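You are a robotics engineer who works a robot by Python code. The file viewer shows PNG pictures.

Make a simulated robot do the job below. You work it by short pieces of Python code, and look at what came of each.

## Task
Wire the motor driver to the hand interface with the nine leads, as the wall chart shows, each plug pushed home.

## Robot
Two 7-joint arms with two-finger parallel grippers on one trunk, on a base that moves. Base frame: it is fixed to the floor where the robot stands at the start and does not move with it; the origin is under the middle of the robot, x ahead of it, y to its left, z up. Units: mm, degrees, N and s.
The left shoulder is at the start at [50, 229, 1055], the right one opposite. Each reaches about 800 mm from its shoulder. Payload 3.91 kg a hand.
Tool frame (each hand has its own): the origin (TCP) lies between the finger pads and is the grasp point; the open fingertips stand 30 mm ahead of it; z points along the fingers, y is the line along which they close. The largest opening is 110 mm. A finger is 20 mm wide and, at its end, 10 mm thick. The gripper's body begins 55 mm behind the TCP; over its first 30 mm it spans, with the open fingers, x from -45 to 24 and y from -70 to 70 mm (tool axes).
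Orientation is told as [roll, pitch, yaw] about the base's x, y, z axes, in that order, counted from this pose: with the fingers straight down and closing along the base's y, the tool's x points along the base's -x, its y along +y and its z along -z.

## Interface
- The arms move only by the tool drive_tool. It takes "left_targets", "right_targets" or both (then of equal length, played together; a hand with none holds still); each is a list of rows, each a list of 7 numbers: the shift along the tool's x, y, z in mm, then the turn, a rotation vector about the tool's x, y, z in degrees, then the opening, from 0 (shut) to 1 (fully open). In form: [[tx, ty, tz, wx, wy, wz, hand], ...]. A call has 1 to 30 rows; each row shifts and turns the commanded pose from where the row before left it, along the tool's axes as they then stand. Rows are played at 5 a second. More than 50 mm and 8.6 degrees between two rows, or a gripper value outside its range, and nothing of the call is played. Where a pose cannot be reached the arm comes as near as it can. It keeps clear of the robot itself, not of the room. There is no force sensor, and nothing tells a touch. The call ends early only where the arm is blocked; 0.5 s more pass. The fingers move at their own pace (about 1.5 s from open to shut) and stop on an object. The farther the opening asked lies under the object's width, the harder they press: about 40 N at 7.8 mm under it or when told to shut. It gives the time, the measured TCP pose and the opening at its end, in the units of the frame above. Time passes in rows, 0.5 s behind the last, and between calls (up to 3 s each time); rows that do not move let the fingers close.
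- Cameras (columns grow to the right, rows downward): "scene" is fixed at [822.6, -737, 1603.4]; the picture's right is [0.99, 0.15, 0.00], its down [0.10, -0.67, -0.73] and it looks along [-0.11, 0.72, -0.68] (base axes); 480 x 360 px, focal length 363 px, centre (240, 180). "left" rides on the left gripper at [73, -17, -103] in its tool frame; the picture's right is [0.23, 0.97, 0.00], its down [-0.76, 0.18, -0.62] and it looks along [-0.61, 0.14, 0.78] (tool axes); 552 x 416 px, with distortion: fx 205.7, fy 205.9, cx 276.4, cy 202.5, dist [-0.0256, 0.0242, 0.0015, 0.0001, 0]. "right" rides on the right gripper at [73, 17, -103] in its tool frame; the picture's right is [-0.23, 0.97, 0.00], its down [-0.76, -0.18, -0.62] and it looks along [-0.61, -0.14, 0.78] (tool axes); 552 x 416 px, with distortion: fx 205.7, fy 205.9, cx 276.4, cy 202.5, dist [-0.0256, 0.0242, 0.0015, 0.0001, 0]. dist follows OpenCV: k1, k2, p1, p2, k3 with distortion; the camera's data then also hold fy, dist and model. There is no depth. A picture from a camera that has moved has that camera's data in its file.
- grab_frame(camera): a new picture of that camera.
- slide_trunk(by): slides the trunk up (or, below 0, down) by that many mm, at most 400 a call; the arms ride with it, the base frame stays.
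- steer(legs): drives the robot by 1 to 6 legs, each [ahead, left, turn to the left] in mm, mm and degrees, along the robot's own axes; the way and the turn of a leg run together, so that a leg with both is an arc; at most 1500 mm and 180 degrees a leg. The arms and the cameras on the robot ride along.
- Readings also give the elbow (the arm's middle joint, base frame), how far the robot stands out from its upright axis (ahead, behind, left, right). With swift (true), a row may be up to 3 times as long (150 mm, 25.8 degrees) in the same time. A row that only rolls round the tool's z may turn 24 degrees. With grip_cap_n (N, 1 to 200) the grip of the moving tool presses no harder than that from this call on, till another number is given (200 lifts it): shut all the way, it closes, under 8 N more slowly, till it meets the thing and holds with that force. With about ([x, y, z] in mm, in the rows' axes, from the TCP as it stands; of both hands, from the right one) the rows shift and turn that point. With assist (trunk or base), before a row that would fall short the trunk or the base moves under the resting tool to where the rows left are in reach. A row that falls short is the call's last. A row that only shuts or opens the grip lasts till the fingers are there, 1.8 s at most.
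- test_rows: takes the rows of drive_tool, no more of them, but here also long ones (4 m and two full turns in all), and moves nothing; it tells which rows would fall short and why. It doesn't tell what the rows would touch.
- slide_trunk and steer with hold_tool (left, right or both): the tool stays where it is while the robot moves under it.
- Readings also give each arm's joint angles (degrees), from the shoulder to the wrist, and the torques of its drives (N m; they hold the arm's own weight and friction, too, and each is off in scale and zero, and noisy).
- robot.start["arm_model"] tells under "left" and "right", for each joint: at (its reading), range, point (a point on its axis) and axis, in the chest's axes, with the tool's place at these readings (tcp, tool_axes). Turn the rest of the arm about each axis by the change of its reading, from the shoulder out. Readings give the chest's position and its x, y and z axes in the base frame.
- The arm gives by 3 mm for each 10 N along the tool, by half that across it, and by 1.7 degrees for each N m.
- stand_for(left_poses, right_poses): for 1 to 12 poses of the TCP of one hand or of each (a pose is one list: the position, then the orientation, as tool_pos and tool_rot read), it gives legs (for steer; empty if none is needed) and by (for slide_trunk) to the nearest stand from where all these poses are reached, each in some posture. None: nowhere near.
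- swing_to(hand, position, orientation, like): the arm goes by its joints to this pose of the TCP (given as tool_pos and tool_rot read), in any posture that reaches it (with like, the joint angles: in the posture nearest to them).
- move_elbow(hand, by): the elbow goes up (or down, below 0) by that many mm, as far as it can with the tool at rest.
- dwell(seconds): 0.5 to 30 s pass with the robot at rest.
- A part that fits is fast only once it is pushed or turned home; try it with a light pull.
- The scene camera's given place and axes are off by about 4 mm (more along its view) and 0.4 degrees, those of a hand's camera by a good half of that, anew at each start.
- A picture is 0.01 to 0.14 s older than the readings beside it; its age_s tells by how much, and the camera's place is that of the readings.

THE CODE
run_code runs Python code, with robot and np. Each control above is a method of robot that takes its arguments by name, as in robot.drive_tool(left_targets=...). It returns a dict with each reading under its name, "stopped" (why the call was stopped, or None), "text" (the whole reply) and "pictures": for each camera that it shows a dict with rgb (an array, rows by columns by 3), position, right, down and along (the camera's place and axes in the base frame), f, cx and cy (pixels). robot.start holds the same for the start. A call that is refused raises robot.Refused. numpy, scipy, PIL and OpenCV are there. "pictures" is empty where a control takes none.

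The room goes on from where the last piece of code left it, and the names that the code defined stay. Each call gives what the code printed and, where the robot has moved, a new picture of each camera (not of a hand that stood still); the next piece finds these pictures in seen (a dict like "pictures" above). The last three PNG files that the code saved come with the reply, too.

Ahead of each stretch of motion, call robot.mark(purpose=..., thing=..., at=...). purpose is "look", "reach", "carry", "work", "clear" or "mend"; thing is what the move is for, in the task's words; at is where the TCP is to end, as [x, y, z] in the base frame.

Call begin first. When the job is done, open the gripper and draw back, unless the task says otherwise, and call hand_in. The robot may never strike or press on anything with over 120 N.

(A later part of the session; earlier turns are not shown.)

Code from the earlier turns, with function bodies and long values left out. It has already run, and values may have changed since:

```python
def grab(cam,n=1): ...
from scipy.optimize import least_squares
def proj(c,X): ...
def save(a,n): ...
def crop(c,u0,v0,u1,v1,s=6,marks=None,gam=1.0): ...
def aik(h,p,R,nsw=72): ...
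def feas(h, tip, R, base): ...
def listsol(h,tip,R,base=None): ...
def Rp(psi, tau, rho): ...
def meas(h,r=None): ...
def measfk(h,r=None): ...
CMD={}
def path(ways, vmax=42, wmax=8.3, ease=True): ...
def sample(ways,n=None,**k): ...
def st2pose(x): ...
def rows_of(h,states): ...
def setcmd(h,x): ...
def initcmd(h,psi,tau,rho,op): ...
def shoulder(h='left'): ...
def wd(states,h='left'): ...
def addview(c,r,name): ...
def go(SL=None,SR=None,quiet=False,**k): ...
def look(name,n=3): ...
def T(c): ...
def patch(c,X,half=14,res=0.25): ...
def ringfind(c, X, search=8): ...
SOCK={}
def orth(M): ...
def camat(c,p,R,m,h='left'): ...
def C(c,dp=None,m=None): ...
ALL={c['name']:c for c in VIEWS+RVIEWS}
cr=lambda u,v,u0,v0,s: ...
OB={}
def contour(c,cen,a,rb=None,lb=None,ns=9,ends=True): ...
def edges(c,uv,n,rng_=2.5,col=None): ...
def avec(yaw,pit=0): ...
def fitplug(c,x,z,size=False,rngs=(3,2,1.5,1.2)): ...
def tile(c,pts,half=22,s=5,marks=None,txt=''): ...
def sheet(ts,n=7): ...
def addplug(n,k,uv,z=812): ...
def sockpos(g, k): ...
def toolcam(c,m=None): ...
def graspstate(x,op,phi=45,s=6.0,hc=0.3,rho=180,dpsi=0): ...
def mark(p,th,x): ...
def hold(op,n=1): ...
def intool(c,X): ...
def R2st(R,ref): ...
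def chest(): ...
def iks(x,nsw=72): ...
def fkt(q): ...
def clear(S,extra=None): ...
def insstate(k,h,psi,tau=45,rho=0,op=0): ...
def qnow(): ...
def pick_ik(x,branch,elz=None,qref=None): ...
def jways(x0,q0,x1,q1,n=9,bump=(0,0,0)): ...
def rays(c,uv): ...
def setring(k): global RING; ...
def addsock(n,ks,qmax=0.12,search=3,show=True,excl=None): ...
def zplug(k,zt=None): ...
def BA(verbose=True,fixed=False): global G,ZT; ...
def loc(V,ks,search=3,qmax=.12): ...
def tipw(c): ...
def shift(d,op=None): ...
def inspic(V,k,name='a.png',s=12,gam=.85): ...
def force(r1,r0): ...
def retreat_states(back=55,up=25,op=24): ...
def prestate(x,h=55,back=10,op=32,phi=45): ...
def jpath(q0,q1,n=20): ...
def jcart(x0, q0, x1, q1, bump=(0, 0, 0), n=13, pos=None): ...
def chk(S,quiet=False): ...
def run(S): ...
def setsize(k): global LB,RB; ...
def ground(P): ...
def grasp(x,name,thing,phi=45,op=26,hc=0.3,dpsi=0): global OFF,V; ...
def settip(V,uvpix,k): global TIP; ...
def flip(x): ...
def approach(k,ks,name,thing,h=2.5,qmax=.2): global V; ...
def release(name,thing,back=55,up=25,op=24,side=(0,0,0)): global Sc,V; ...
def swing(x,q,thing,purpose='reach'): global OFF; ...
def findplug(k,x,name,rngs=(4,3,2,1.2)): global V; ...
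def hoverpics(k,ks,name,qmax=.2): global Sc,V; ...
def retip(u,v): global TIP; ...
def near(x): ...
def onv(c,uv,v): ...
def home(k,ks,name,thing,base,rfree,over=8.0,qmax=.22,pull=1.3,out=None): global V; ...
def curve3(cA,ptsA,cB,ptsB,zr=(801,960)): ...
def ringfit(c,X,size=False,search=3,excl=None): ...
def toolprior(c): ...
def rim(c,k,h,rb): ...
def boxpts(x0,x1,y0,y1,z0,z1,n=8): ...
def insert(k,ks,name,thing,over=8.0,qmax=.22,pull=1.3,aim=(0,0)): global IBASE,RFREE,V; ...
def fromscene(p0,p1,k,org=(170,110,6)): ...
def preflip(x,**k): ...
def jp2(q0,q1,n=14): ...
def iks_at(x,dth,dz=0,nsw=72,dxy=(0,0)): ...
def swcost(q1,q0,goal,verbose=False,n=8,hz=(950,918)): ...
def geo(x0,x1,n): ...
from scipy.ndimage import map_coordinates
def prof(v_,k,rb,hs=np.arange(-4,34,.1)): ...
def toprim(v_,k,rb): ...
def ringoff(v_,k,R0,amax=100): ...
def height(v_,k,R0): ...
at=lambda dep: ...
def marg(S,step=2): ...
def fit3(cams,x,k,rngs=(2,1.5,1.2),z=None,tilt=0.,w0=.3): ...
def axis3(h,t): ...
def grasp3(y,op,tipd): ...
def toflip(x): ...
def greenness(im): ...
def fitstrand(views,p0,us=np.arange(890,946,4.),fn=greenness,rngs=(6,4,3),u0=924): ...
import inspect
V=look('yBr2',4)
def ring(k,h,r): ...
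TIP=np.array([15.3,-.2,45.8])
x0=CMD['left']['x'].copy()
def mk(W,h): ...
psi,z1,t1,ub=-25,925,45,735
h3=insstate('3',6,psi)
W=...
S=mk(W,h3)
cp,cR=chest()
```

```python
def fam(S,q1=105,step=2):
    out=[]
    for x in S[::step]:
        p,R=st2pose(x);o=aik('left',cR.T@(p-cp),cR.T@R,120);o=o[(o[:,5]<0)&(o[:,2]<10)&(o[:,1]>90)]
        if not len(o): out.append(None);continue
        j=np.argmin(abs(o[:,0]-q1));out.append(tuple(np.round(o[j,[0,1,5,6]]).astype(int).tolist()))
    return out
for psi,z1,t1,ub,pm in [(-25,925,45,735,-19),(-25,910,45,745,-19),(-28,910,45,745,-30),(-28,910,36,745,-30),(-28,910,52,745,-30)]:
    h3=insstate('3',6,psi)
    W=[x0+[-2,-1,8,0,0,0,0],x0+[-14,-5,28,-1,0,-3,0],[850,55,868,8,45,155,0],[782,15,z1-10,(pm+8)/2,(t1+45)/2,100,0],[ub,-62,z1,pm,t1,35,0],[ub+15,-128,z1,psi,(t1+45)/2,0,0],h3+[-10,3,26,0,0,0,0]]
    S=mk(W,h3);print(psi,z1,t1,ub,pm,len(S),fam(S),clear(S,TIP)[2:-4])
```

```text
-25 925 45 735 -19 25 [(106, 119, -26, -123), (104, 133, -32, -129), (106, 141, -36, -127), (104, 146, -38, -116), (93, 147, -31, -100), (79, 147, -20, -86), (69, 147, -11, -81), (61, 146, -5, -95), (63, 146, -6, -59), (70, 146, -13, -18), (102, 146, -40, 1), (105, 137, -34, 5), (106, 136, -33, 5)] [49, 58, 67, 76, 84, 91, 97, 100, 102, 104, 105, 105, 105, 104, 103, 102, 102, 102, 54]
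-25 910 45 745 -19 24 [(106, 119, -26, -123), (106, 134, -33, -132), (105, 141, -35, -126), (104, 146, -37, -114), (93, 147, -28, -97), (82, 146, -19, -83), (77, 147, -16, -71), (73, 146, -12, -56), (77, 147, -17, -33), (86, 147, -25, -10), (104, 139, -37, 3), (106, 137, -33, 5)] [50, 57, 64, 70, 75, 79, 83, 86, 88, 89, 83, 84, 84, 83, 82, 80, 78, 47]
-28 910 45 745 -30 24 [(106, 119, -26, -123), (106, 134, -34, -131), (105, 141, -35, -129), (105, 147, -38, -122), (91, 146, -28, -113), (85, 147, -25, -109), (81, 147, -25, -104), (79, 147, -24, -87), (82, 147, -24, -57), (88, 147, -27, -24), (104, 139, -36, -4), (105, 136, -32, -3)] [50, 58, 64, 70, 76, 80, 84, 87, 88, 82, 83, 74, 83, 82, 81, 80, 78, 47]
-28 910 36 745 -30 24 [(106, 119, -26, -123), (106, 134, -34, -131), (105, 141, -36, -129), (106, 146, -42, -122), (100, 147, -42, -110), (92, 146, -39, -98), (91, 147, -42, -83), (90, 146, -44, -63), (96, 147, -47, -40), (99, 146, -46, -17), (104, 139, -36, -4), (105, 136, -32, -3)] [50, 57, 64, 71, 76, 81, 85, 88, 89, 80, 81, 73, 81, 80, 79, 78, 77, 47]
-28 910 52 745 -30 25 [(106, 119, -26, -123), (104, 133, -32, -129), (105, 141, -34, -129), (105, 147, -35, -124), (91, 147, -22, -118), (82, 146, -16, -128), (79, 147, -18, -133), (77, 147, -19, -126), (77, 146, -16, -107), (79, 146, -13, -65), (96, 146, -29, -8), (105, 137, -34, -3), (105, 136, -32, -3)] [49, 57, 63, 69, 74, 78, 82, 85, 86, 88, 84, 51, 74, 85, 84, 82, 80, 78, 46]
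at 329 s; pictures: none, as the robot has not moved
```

```python
psi,z1,t1,ub,pm=-25,914,36,745,-26
h3=insstate('3',6,psi)
W=[x0+[-2,-1,8,0,0,0,0],x0+[-14,-5,28,-1,0,-3,0],[850,55,868,8,44,155,0],[782,15,z1-10,(pm+8)/2,39,100,0],[ub,-62,z1,pm,t1,35,0],[ub+15,-128,z1,psi,39,0,0],h3+[-10,3,26,0,-1,0,0]]
S=mk(W,h3);print(fam(S),clear(S,TIP))
if chk(S):
    mark('carry','red lead, first plug to socket 3',h3);run(S)
    hoverpics('3','3A','r3h')
```

```text
[(106, 119, -26, -123), (106, 134, -34, -132), (105, 140, -38, -129), (106, 145, -45, -119), (103, 147, -47, -106), (93, 147, -42, -91), (89, 147, -41, -77), (88, 147, -41, -57), (94, 147, -45, -34), (100, 146, -49, -11), (105, 139, -39, 4), (106, 137, -33, 5)] [9, 38, 50, 58, 66, 73, 80, 85, 89, 93, 93, 83, 85, 77, 85, 84, 83, 82, 81, 50, 33, 17, 9, 7]
24 rows; every row is in reach
t 334.5 cmd tip [ 810.23 -144.32  869.32  -25.     45.      0.      0.  ] err [-1.12 -1.49 -2.73] [-0.7  -0.12 -2.15] rot [-0.3   0.03 -0.28] gap 12.1 
 q [80.8, 127.5, -115.1, 111.6, 61.1, -13.9, 26.5] chestz 1164.6 ["left joints allow a turn about the tool's z of: [360.0, -180.0]"]
r3h 3(-3.8,1.3 q0.19) A-X(-5.3,-3.7 q17.67)
  dp [ 0.49 -0.18  1.62 -0.   -0.01  0.  ] res px 0.04
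tip-socket [ 0.34 -1.08  5.88] off [-0.61 -1.32 -1.15]
at 335 s; pictures: scene, left, a.png, b.png
```

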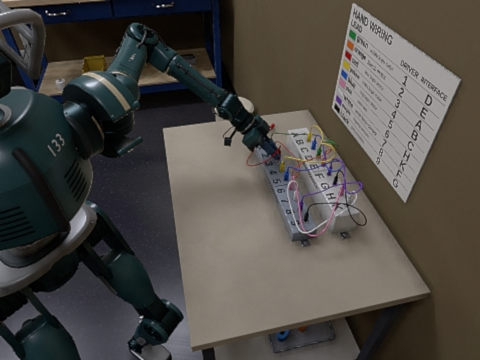

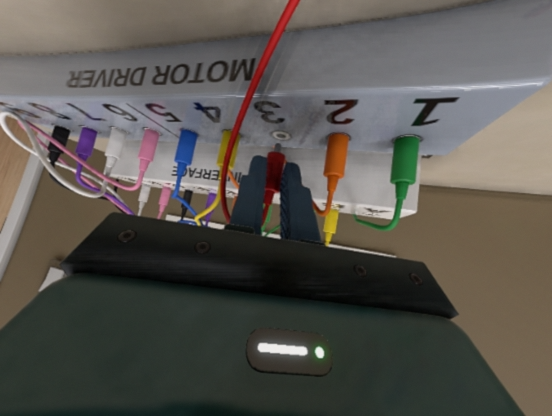

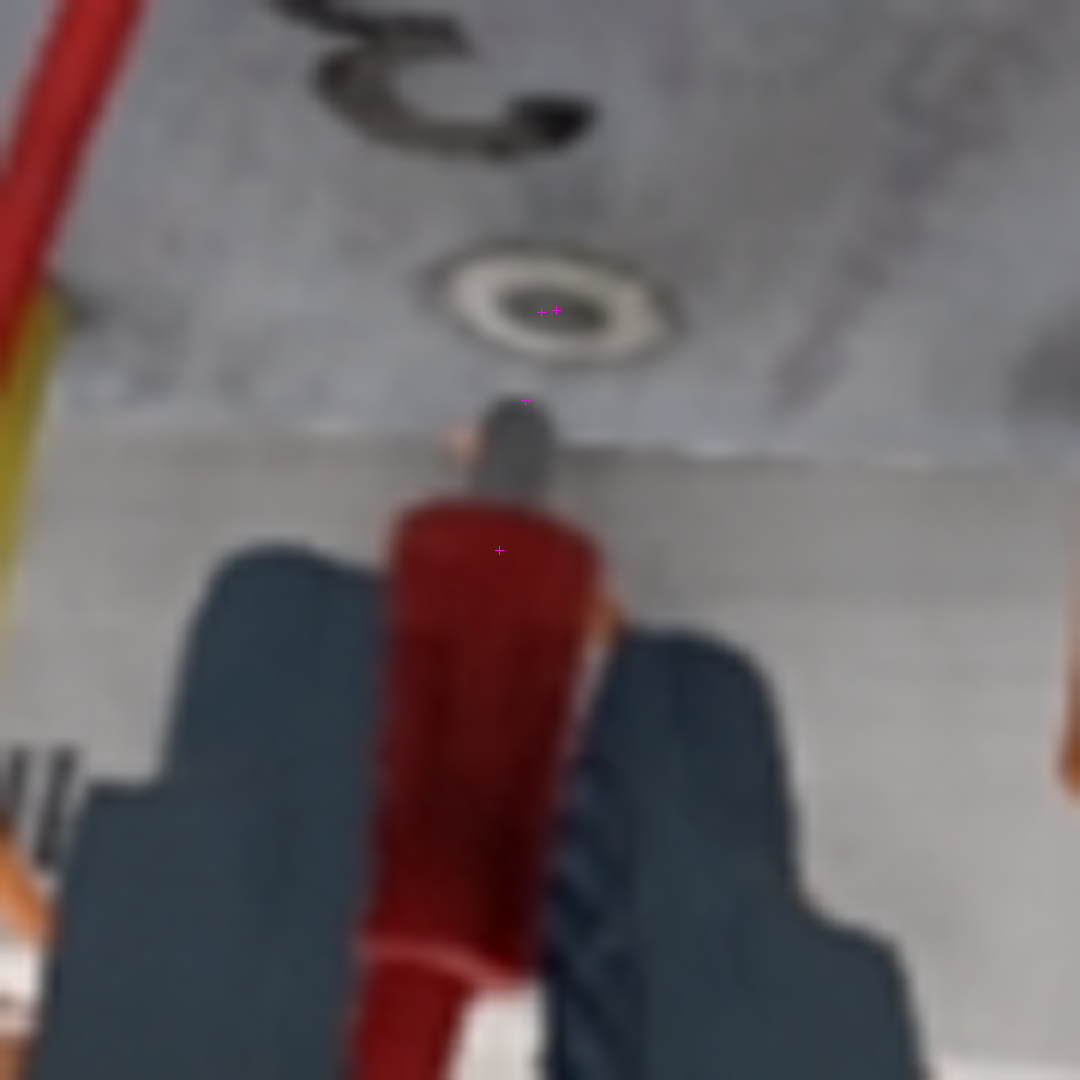

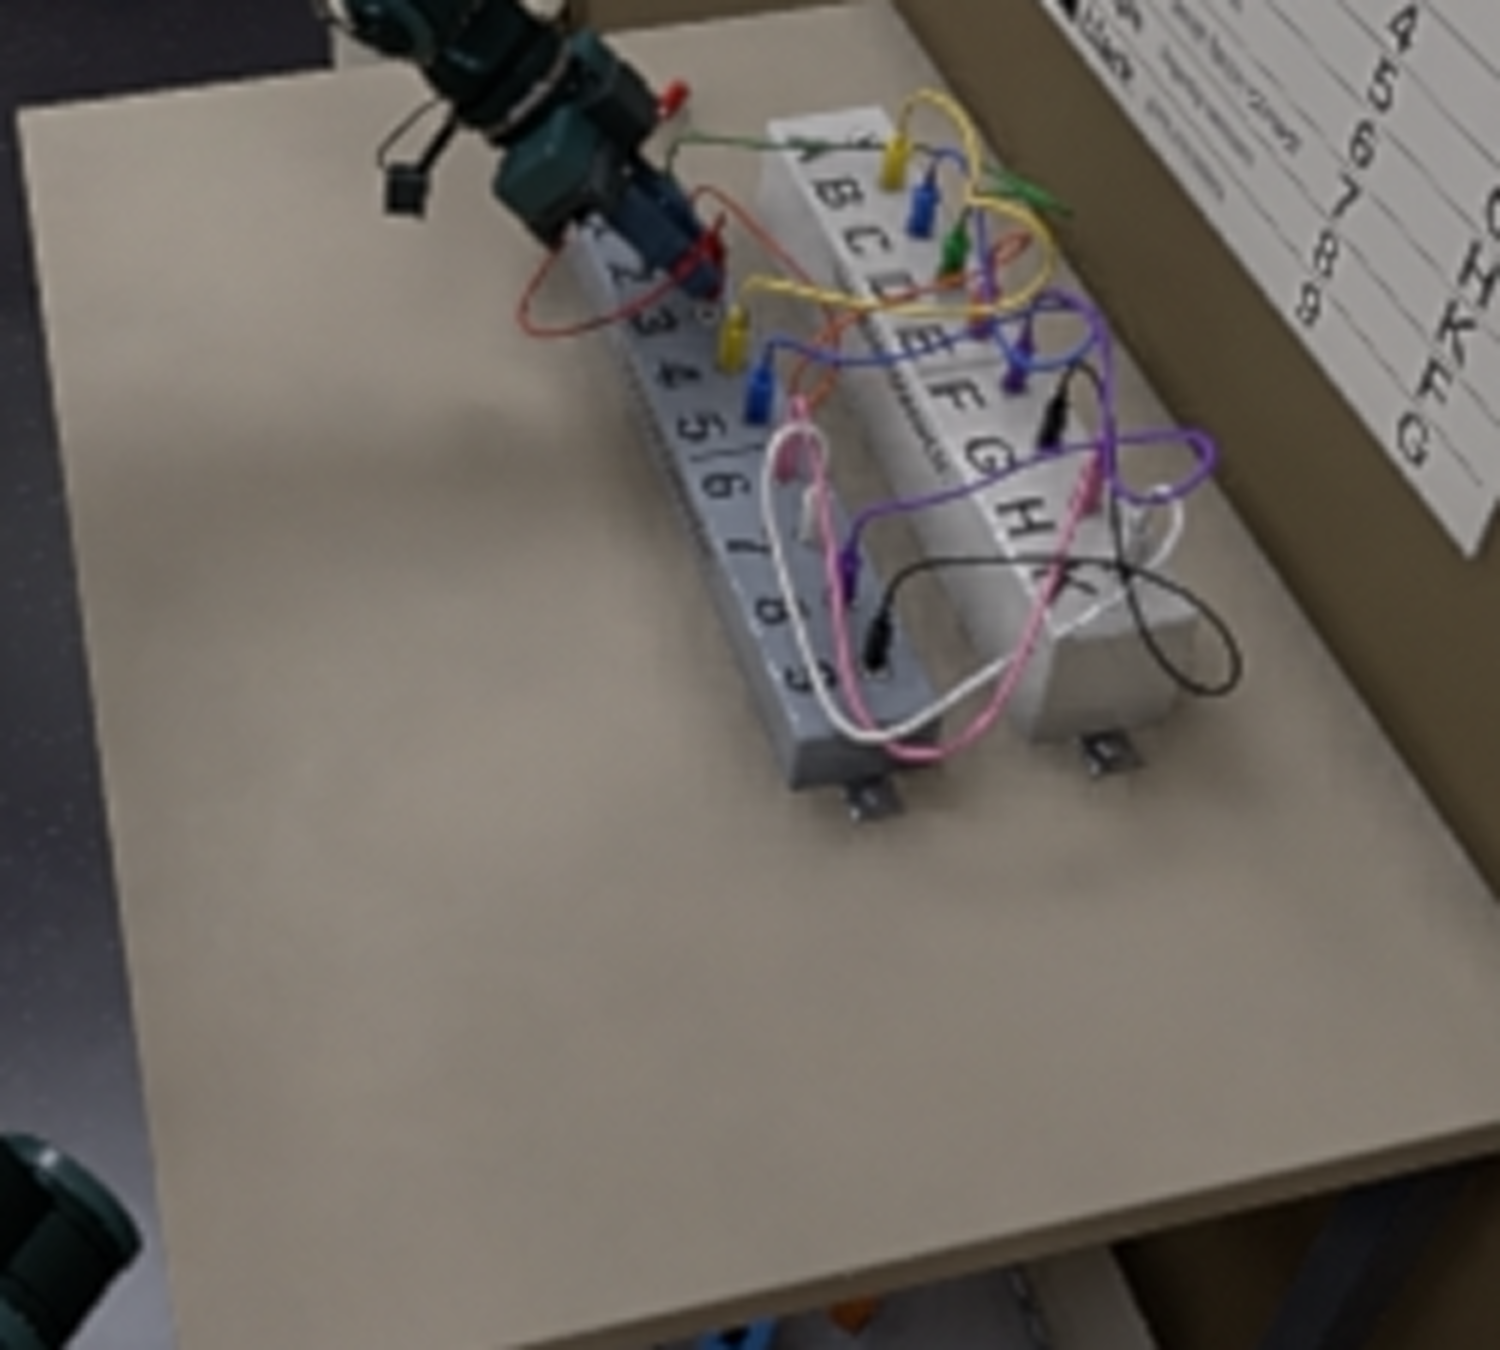

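```python
from scipy.optimize import minimize
from scipy.ndimage import gaussian_filter
def imf(v_): return (v_['rgbf'] if 'rgbf' in v_ else v_['rgb']).astype(float)
def samp(v_,c,P):
    uv=proj(c,P);im=imf(v_);ok=(uv[:,0]>2)&(uv[:,0]<549)&(uv[:,1]>2)&(uv[:,1]<413)
    return np.stack([map_coordinates(im[...,j],[uv[:,1],uv[:,0]],order=1) for j in range(3)],1),ok
def patchmatch(ref,cur,P0,du=14,dv=15,st=.5):
    g=np.stack(np.meshgrid(np.arange(-du,du,st),np.arange(-dv,dv,st),[0],indexing='ij'),-1).reshape(-1,3);P=P0+g
    a,ok=samp(ref,C(ref),P);cc=C(cur);b,ok2=samp(cur,cc,P)
    sat=lambda x:(x.max(1)-x.min(1))/(x.max(1)+10)
    from scipy.ndimage import binary_dilation
    bad=(sat(a)>.3)|(sat(b)>.3)|~ok|~ok2;bad=binary_dilation(bad.reshape(int(2*du/st),-1),iterations=4).ravel();m=~bad
    if m.mean()<.5:return None
    A=a[m].mean(1);A=(A-A.mean())/A.std()
    def f(d):
        B=samp(cur,cc,P[m]+[d[0],d[1],0])[0].mean(1);return -(A*(B-B.mean())).mean()/B.std()
    r=minimize(f,[0,0],method='Nelder-Mead',options=dict(xatol=.02,fatol=1e-5,initial_simplex=[[0,0],[1.5,0],[0,1]]))
    return r.x,-r.fun,proj(cc,[P0+[r.x[0],r.x[1],0]])[0]
def refloc(cur,refs,pts,ks='',sg=.15,ncc=.8,show=True,**kw):
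    X=[];U=[]
    for rn in refs:
        for nm,P0 in pts.items():
            o=patchmatch(ALL[rn],cur,P0,**kw)
            if o is None: continue
            if show: print(rn,nm,np.round(o[0],2),round(o[1],2),end=' | ')
            if o[1]>ncc:X.append(P0);U.append(o[2])
        if show: print()
    w=[sg*np.sqrt(len(refs))]*len(X)
    for k in ks:
        if (cur['name'],k) in OB: X.append(SOCK[k]);U.append(OB[cur['name'],k]);w.append(.08)
    X=np.array(X);U=np.array(U);w=np.array(w)[:,None]
    r=least_squares(lambda d:np.r_[((proj(C(cur,d),X)-U)/w).ravel(),d/np.array([1,1,1,.08,.08,.08])],np.zeros(6),loss='soft_l1',f_scale=2.5)
    print('  dp',r.x,'res px',np.round(np.abs(proj(C(cur,r.x),X)-U).max(1),2));return r.x
DIG={k:SOCK[k]*[0,1,1]+[781,0,0] for k in '123456'}
for refs in (['g1h'],['b5h'],['y4h'],['g1h','b5h','y4h']):
    print(refs,[[k for (m,k) in OB if m==n] for n in refs]);d=refloc(V,refs,DIG,'3',show=len(refs)==1);print('   tip-socket',tipw(C(V,d))-SOCK['3'])
```

```text
['g1h'] [['1', '3']]
g1h 1 [ 0.2  -0.26] 0.94 | g1h 2 [0.32 0.28] 0.27 | g1h 3 [ 0.23 -0.25] 0.92 | g1h 4 [-0.22 -0.33] 0.83 | g1h 5 [-0.09 -0.49] 0.93 | 
  dp [ 0.46  0.05  1.59 -0.01 -0.04  0.1 ] res px [0.19 0.18 0.26 0.22 0.34]
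   tip-socket [ 0.35 -0.82  5.87]
['b5h'] [['3', '4', '5']]
b5h 3 [-0.01  0.24] 0.94 | b5h 4 [-0.47  0.51] 0.85 | b5h 5 [-0.21  0.03] 0.95 | b5h 6 [-0.33  0.02] 0.88 | 
  dp [ 0.62 -0.33  1.59 -0.01  0.01  0.11] res px [0.17 0.23 0.05 0.07 0.09]
   tip-socket [ 0.48 -1.2   5.85]
['y4h'] [['3', '4']]
y4h 2 [ 0.86 -0.96] 0.58 | y4h 3 [-0.14  0.4 ] 0.73 | y4h 4 [-0.29  0.01] 0.95 | y4h 5 [-0.02 -0.08] 0.94 | y4h 6 [ 0.03 -0.61] 0.97 | 
  dp [ 0.85 -0.33  1.48  0.03  0.    0.01] res px [0.15 0.19 0.12 0.01]
   tip-socket [ 0.7  -1.21  5.74]
['g1h', 'b5h', 'y4h'] [['1', '3'], ['3', '4', '5'], ['3', '4']]
  dp [ 0.42 -0.11  1.65  0.01 -0.02  0.12] res px [0.48 0.23 0.5  0.42 0.41 0.35 0.04 0.06 0.16 0.11 0.2  0.13]
   tip-socket [ 0.3  -0.97  5.92]
at 335 s; pictures: none, as the robot has not moved
```

```python
V['dp']=refloc(V,['g1h','b5h','y4h'],DIG,'3',show=False)
retip(522,399);print(tipw(C(V))-SOCK['3'])
loc0=loc
def loc(V,ks,search=3,qmax=.12):
    if isinstance(ks,str): return loc0(V,ks,search,qmax)
    ALL[V['name']]=V;V['dp']=np.zeros(6);V['dp']=refloc(V,ks[0],ks[1],show=False);return C(V)
insert('3',(['r3h'],DIG),'r3','red plug into socket 3',over=9.5,pull=1.6)
```

```text
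dp [ 0.42 -0.11  1.65  0.01 -0.02  0.12] res px [0.48 0.23 0.5  0.42 0.41 0.35 0.04 0.06 0.16 0.11 0.2  0.13]
TIP [15.39  0.14 45.73] perp -21.456094391274114 along 43.219418654872044
[ 0.22 -1.16  5.93]
t 335.6 cmd tip [ 810.01 -143.17  856.39  -25.     45.      0.      0.  ] err [ 0.06 -1.31  1.4 ] [ 0.38 -0.86  0.54] rot [-0.36 -0.27 -0.01] gap 12.1 
 q [83.4, 127.2, -118.1, 110.5, 58.7, -13.4, 27.4] chestz 1164.7 ["left joints allow a turn about the tool's z of: [360.0, -180.0]"]
  dp [-0.47 -0.01 -0.13 -0.03  0.   -0.  ] res px [0.13 0.19 0.06 0.07 0.05]
IN [-0.03 -0.   -3.76] [ 2.96 -1.58 -7.25]
t 336.6 cmd tip [ 810.01 -143.17  843.89  -25.     45.      0.      0.  ] err [-1.92 -0.31  7.3 ] [-1.16 -0.24  7.09] rot [-0.53 -1.3  -0.03] gap 12.1 
 q [86.7, 127.6, -121.0, 109.8, 55.8, -12.9, 28.2] chestz 1165.3 ["left joints allow a turn about the tool's z of: [350.0, -180.0]"]
  dp [ 0.03 -0.47  0.89 -0.09  0.    0.07] res px [0.2  2.91 0.22 0.24 0.24]
PRESS [ 0.17 -0.16 -9.94] [  2.53  -3.46 -17.95]
t 337.2 cmd tip [ 810.01 -143.17  854.99  -25.     45.      0.      0.  ] err [ 0.22 -1.16 -3.1 ] [-1.13 -0.7  -2.69] rot [-0.26  0.12 -0.08] gap 12.3 
 q [83.7, 126.8, -118.9, 110.1, 58.1, -13.2, 27.9] chestz 1165.1 ["left joints allow a turn about the tool's z of: [360.0, -180.0]"]
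  dp [-0.43 -0.25  0.36 -0.    0.    0.05] res px [0.2  1.03 0.27 0.05 0.1 ]
PULL [-0.22 -0.01 -9.87] [ 1.7  -0.13  0.85]
at 337 s; pictures: scene, left, a.png
```

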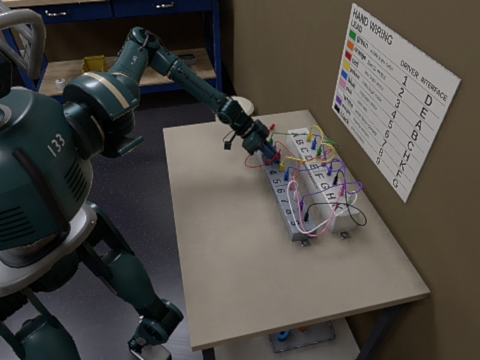

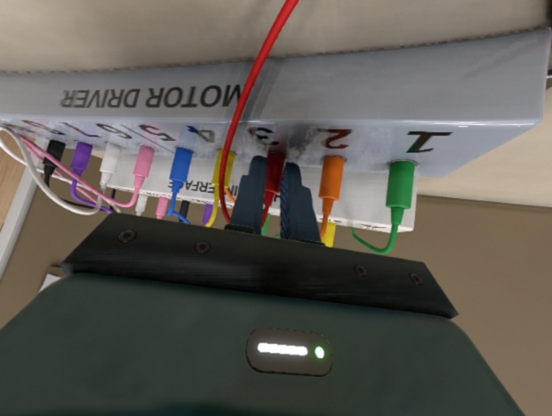

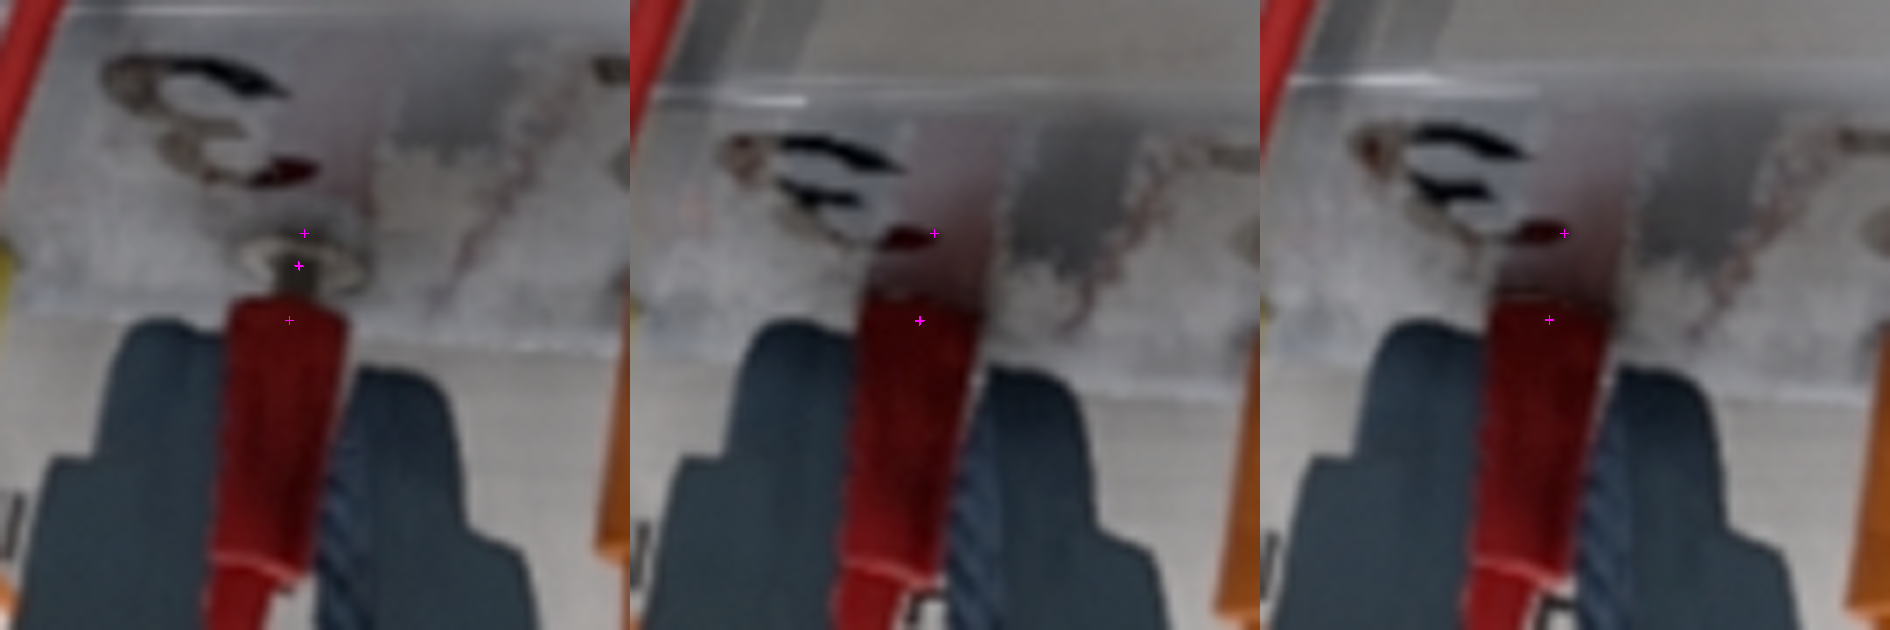

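```python
A_,B_=retreat_states(50,35,22);S=np.vstack([A_,B_]);print(fam(S,85,1))
if chk(S):
    release('r3r','red plug in socket 3',back=50,up=35,op=22)
    V['dp']=refloc(V,['g1r2','b5r','y4r'],DIG,show=False)
    for k in '12345':print(k,toprim(V,k,6.8))
```

```text
[(84, 127, -14, 25), (85, 132, -17, 17), (84, 135, -20, 12), (84, 137, -23, 8), (86, 141, -28, 4)]
5 rows; every row is in reach
t 339.0 cmd tip [ 777.97 -128.23  925.35  -25.     45.      0.     32.  ] err [ 0.   -0.36 -1.86] [-0.73  0.64 -1.66] rot [-0.23 -0.33  0.13] gap 32.5 
 q [60.6, 135.9, -102.0, 119.6, 76.8, -6.5, 18.9] chestz 1165.2 ["left joints allow a turn about the tool's z of: [360.0, -170.0]"]
  dp [-0.14 -0.34  0.44 -0.01  0.   -0.04] res px [0.02 0.14 0.54 0.37 0.12 0.15 0.21 0.21 0.03 0.31 0.16 0.03 0.24 0.14 0.12 0.2  0.09]
1 (np.float64(27.6), np.float64(28.4), np.float64(26.0))
2 (np.float64(27.3), np.float64(28.1), np.float64(31.0))
3 (np.float64(27.7), np.float64(28.4), np.float64(18.0))
4 (np.float64(27.3), np.float64(28.3), np.float64(30.0))
5 (np.float64(27.2), np.float64(28.0), np.float64(16.0))
at 339 s; pictures: scene, left, b.png, a.png
```

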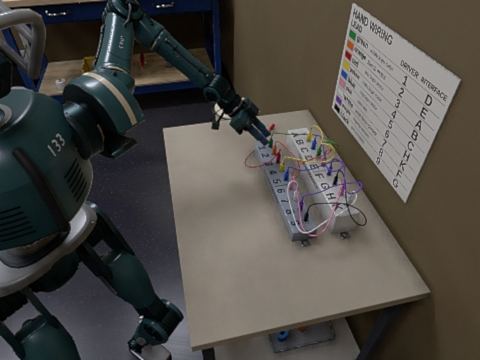

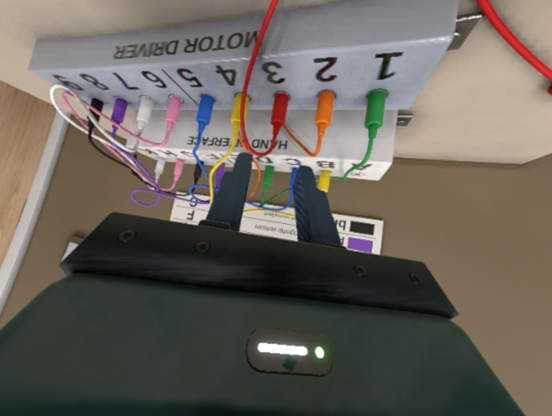

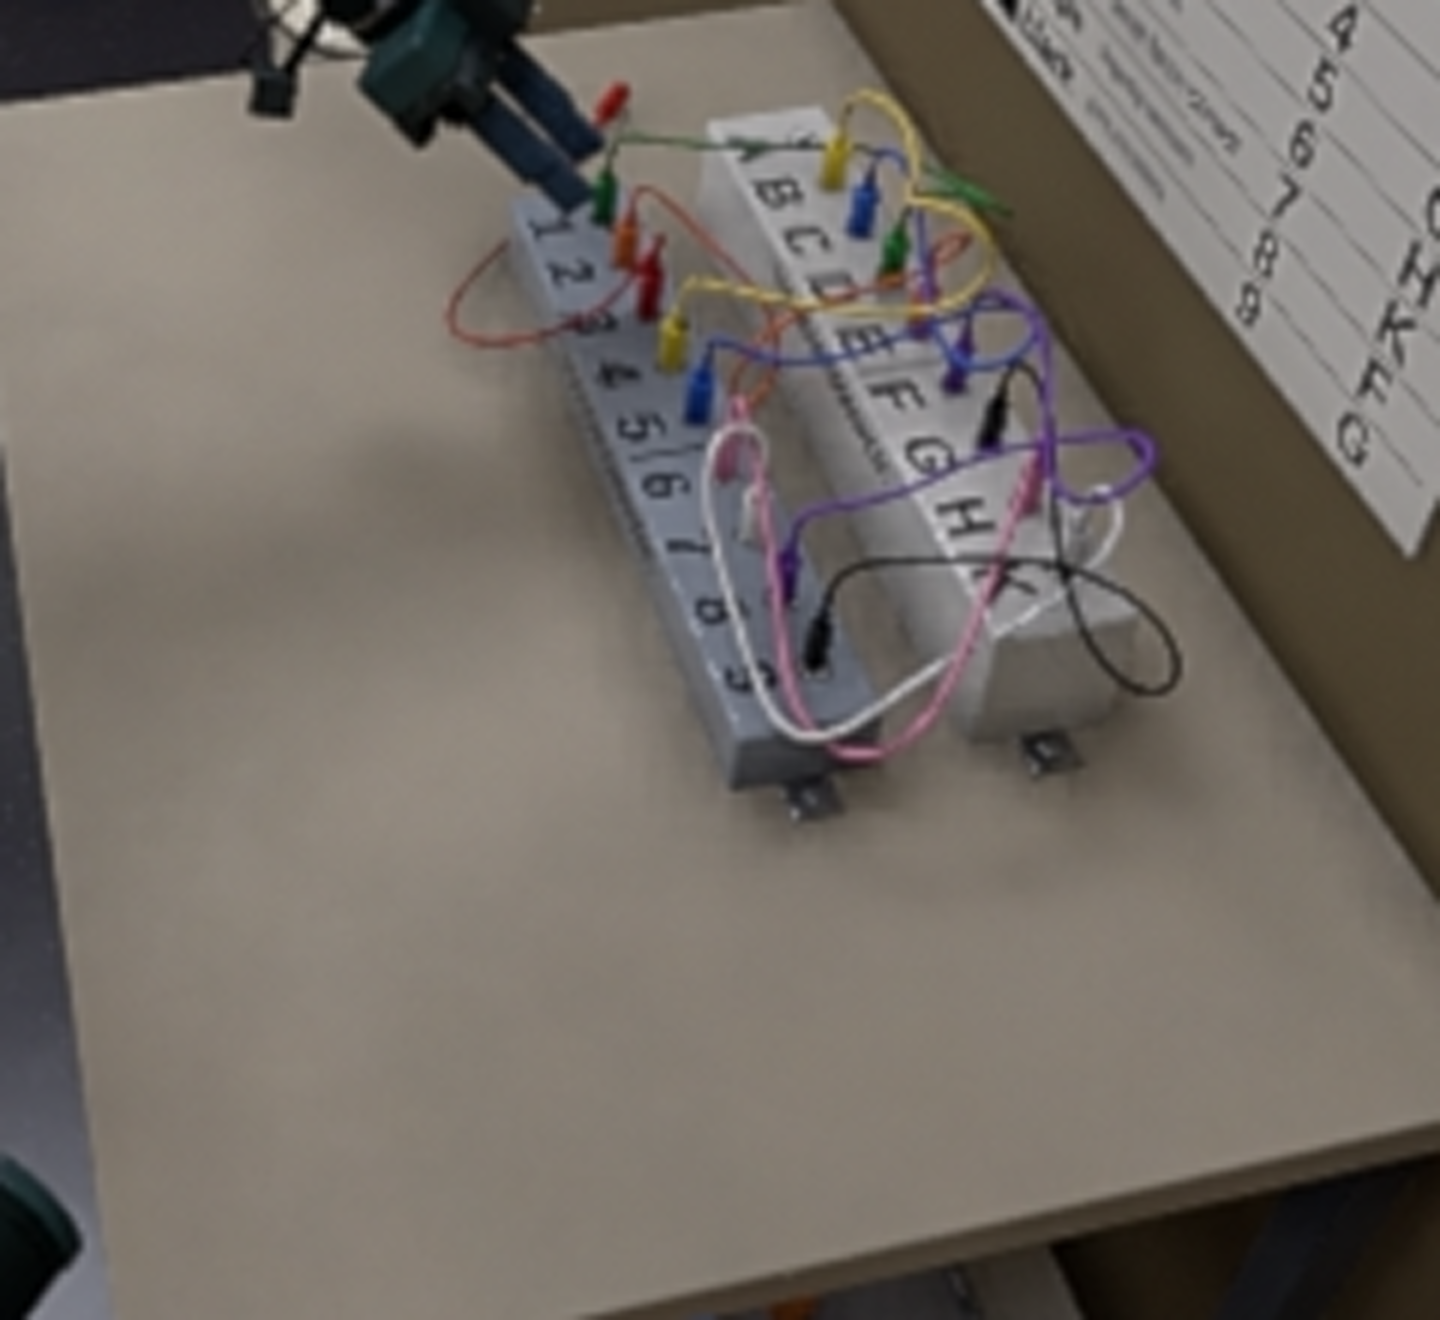

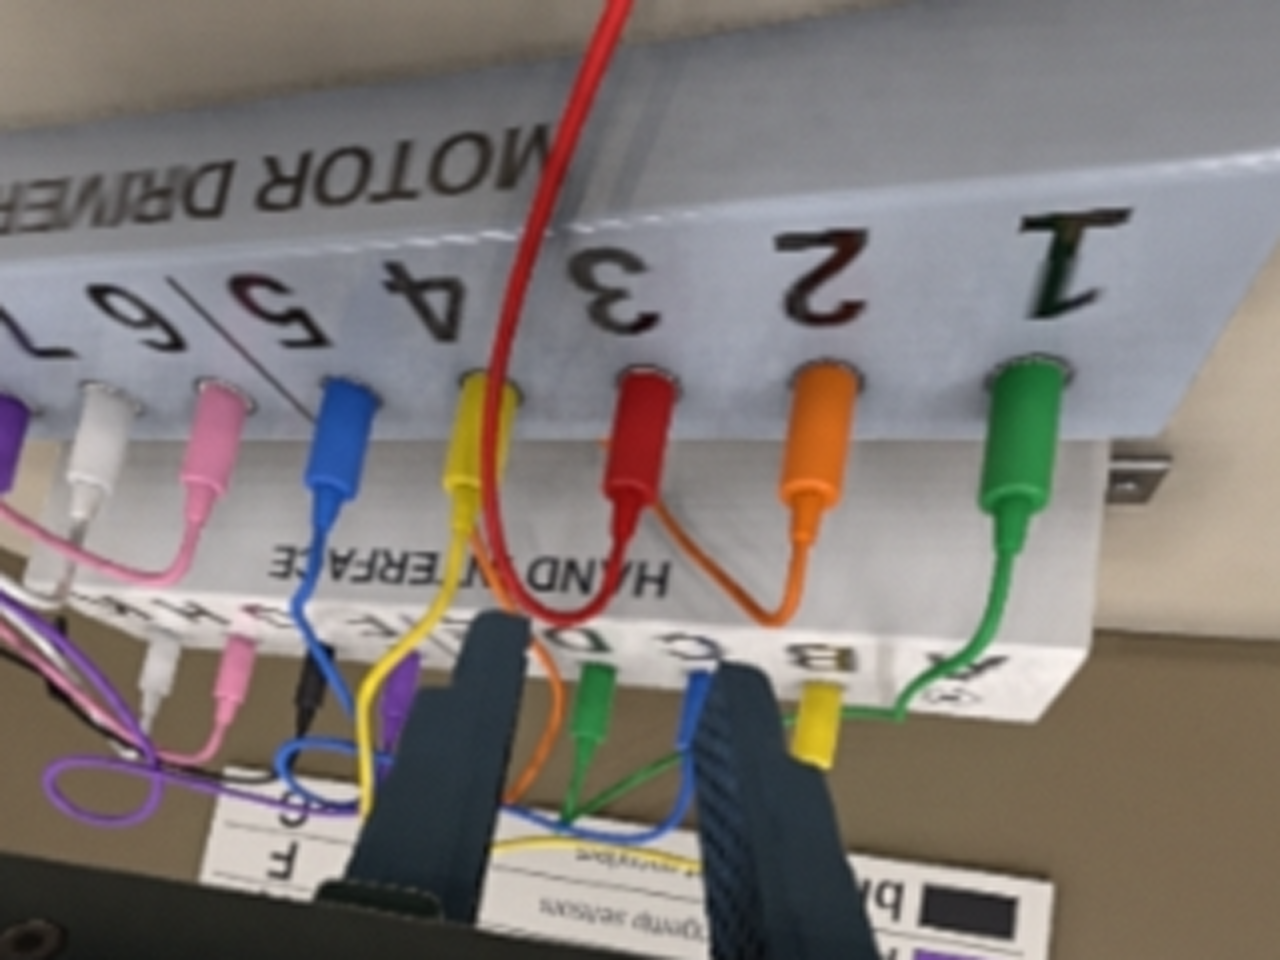

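```python
Sc=grab('scene',4)
XS=fromscene((621,89),(601,117),'r');print(XS)
save(crop(Sc,235,110,295,175,18),'a.png')
```

```text
[862.3   92.95  51.57]
at 339 s; pictures: a.png
```

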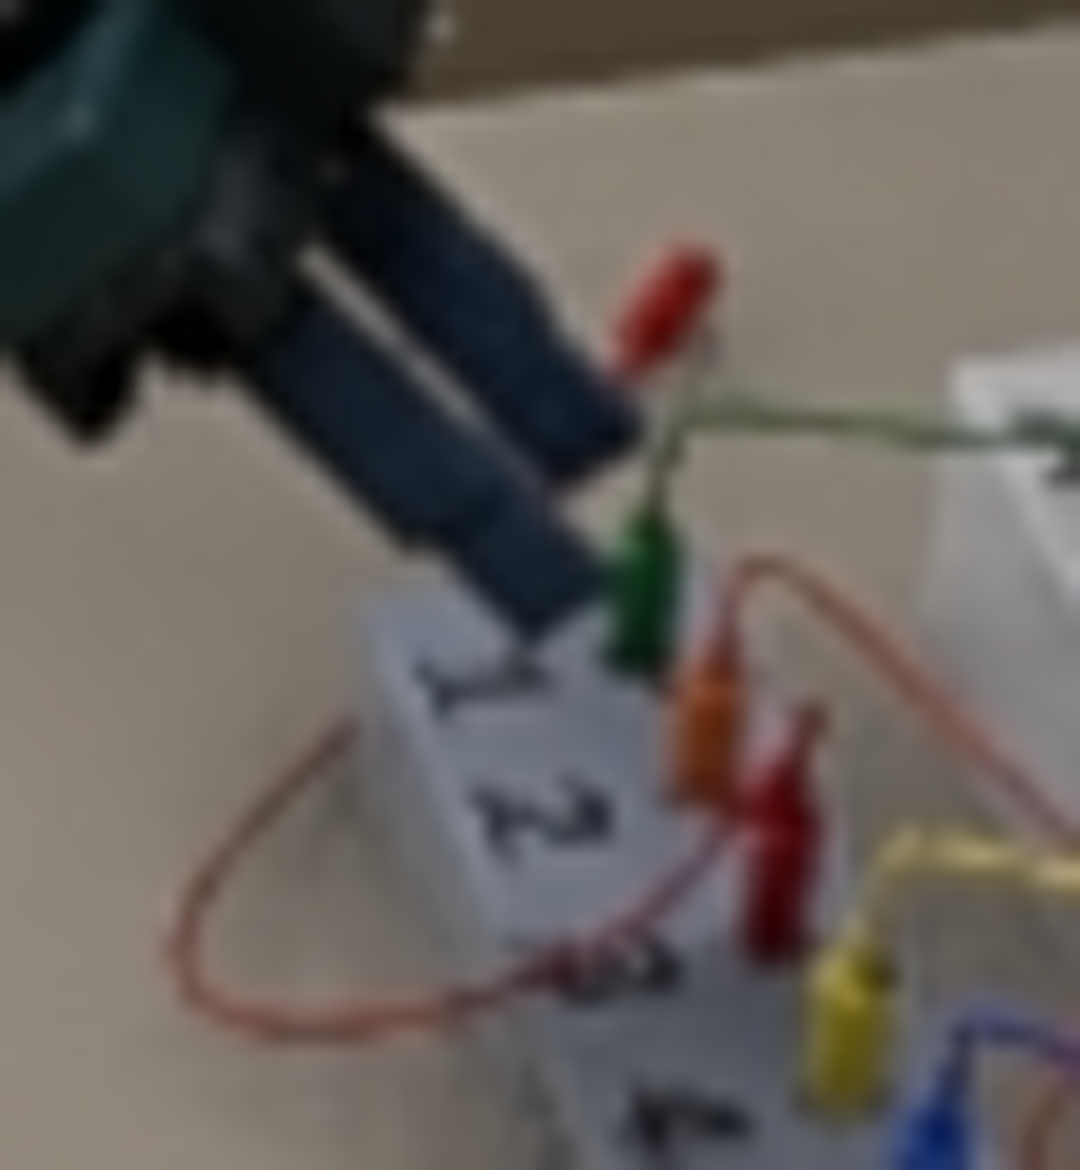

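```python
cp,cR=chest()
XS=np.array([861.,92,51]);x0=CMD['left']['x'].copy();OFF=np.array([-.6,-.5,-1.7])
ps=prestate(XS,op=34,h=55);g_=graspstate(XS,28)
for t1 in (45,38):
    W=[x0,np.array([790,-70,945,-4,t1,35,33.]),np.array([825,15,925,26,t1,110,34.]),ps]
    S=sample(W);chk(np.vstack([S,sample([ps,g_])]));print(fam(S,70),fam(S,100),clear(S),marg([ps,g_],1),wd(S))
print(np.round(S[:,:6]).astype(int))
```

```text
19 rows; every row is in reach
[(70, 139, -18, 17), (70, 140, -25, 18), (70, 138, -30, 10), (70, 136, -35, -2), (69, 132, -39, -15), (72, 129, -45, -32), (71, 125, -48, -46), (71, 119, -49, -60), (71, 114, -50, -76)] [(99, 145, -40, 0), (99, 145, -45, -5), (99, 143, -48, -15), (99, 141, -52, -26), (99, 138, -55, -38), (100, 134, -57, -51), (100, 130, -59, -64), (101, 126, -61, -77), (100, 120, -60, -89)] [84, 89, 90, 89, 87, 84, 85, 92, 114, 109, 104, 98, 91, 83, 74, 66, 57] [35, 44] [338 336 337 341 346 352 358 366 374 383 393 404 415 428 441 455 470]
19 rows; every row is in reach
[(71, 138, -22, 12), (71, 138, -33, 4), (70, 137, -36, -5), (69, 134, -39, -16), (71, 131, -43, -31), (70, 128, -45, -44), (69, 124, -47, -56), (69, 119, -48, -66), (71, 114, -50, -76)] [(100, 143, -44, 0), (100, 141, -55, -9), (100, 140, -57, -20), (99, 138, -58, -32), (99, 135, -59, -45), (102, 132, -62, -60), (99, 128, -61, -71), (100, 125, -61, -81), (100, 120, -60, -89)] [84, 90, 92, 91, 89, 86, 86, 96, 115, 110, 105, 99, 91, 83, 75, 66, 56] [35, 44] [341 344 349 354 360 367 374 382 391 400 410 419 428 438 448 458 470]
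[[ 781 -109  934  -18   42   11]
 [ 785  -90  941  -11   39   22]
 [ 789  -73  945   -5   38   33]
 [ 794  -57  945    1   38   45]
 [ 799  -44  943    5   38   56]
 [ 804  -31  941   10   38   66]
 [ 809  -20  937   14   38   77]
 [ 814   -8  934   18   38   88]
 [ 819    3  930   22   38   98]
 [ 824   14  926   26   38  109]
 [ 829   25  920   30   38  119]
 [ 834   36  914   33   39  130]
 [ 839   47  906   37   40  140]
 [ 843   57  897   41   41  150]
 [ 847   67  887   44   42  160]
 [ 852   76  876   48   44  170]
 [ 856   86  865   51   45  180]]
at 339 s; pictures: scene
```

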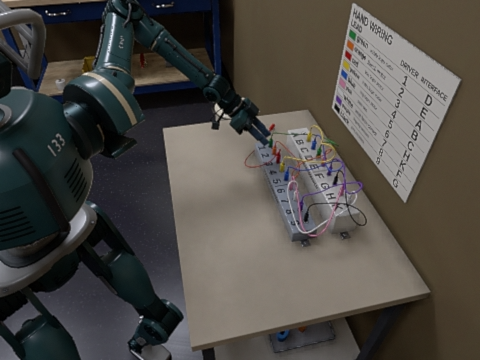

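```python
W=[x0,np.array([790,-70,945,-4,42,35,33.]),np.array([825,15,925,26,42,110,34.]),ps]
S=sample(W)
if chk(np.vstack([S,sample([ps,g_])])):
    mark('reach','red lead, second plug',ps);run(S)
    XR=findplug('r',XS,'r2pre');Sc=grab('scene',2);save(crop(Sc,200,80,340,200,8),'b.png')
```

```text
19 rows; every row is in reach
t 343.0 cmd tip [855.98  85.56 864.98  51.    45.   180.    34.  ] err [-0.7   0.34 -2.89] [-0.99  0.59 -1.52] rot [-0.21 -0.1  -0.01] gap 33.2 
 q [14.0, 111.6, -80.2, 87.0, 48.8, -33.5, -52.1] chestz 1165.5 ["left joints allow a turn about the tool's z of: [250.0, -310.0]"]
[863.85  92.49  51.06] 0.1634981583946284 sized [863.81  92.53  50.92   6.56  27.28] 0.01621105274845973 off [-1.23  0.1  -2.7 ]
at 343 s; pictures: scene, left, a.png, b.png
```

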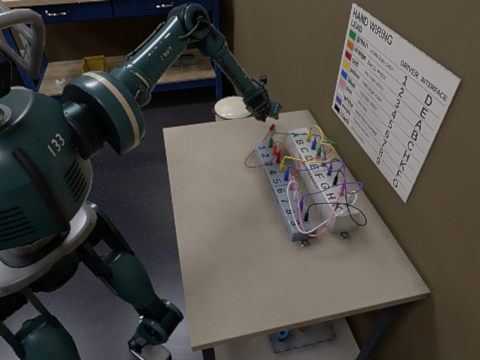

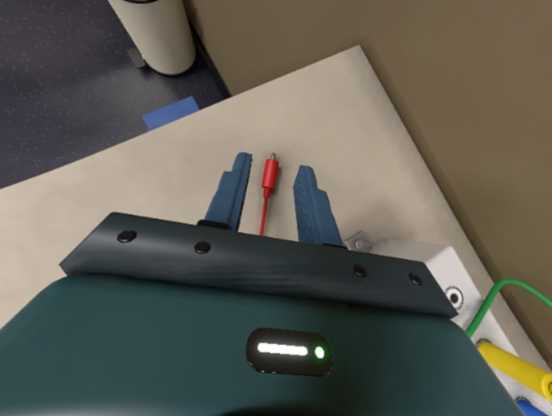

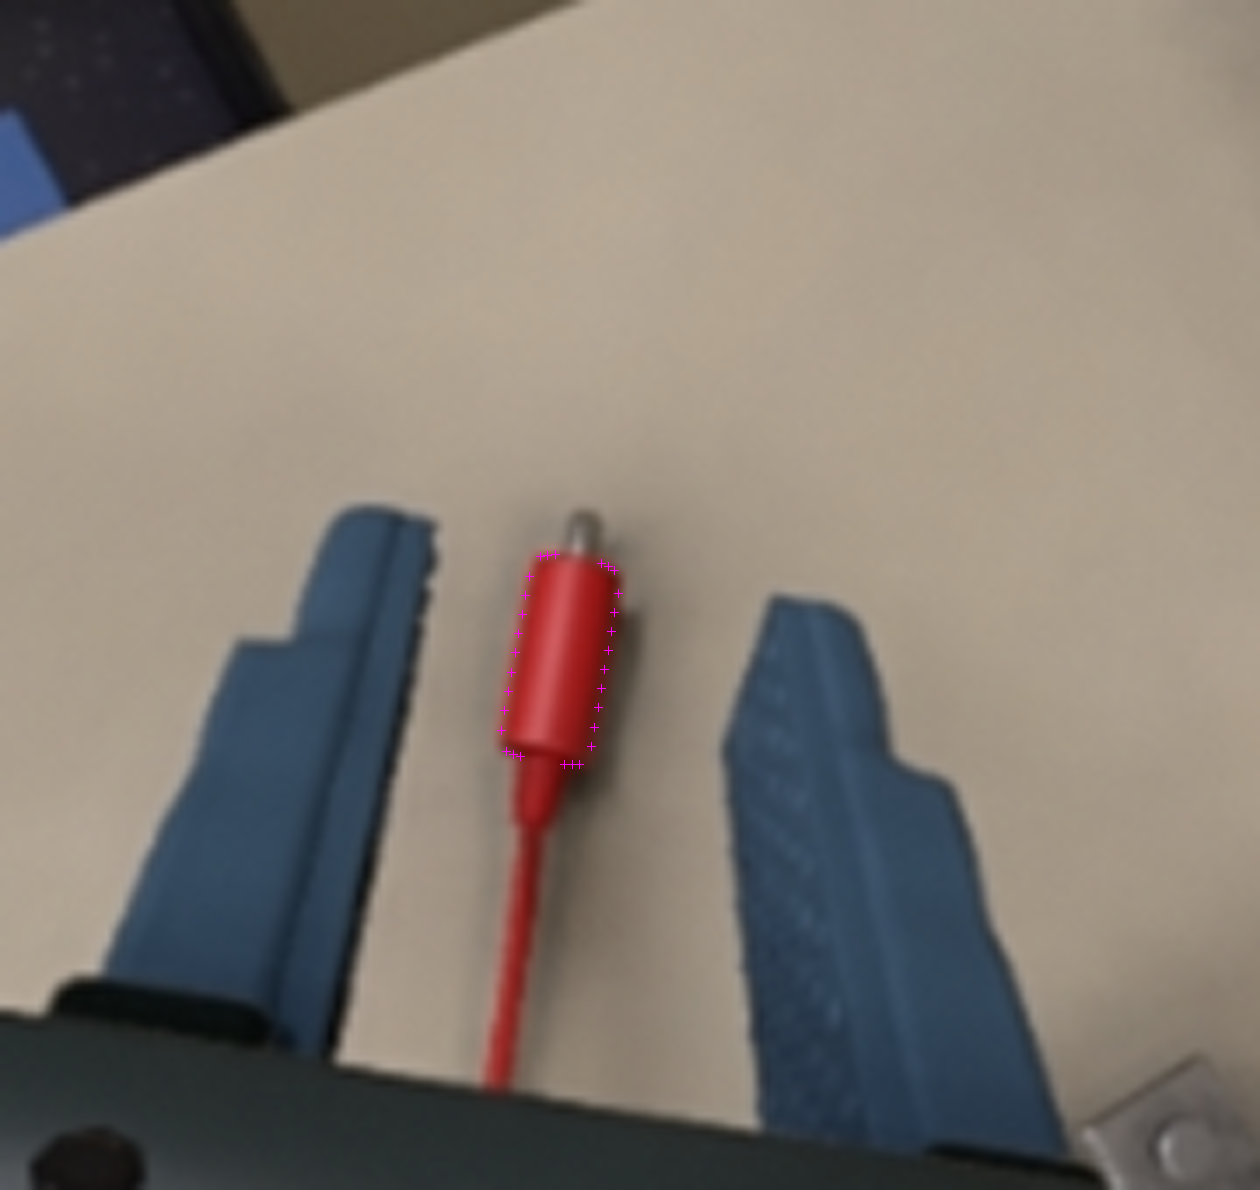

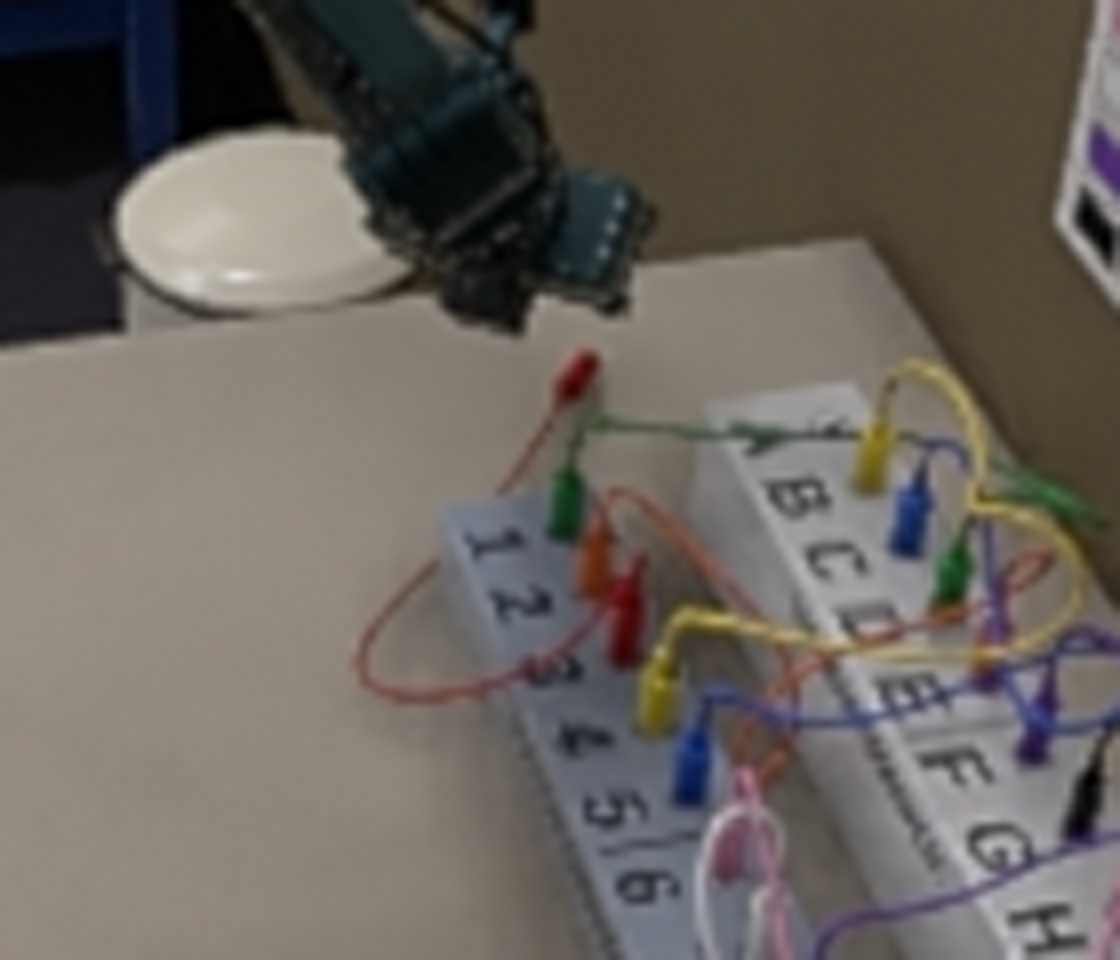

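```python
grasp(XR,'r2g','red lead, second plug',op=28,hc=-.4)
```

```text
5 rows; every row is in reach
t 344.6 cmd tip [865.72  93.26 810.28  50.92  45.   180.     0.  ] err [ 0.26 -0.86 -2.09] [-0.44 -0.65 -1.92] rot [-0.12  0.01  0.01] gap 12.6 
 q [13.2, 101.8, -81.4, 77.4, 45.5, -32.0, -49.5] chestz 1165.5 ["left joints allow a turn about the tool's z of: [190.0, -230.0]"]
off [-0.67 -0.92 -2.62]
at 345 s; pictures: scene, left, a.png
```

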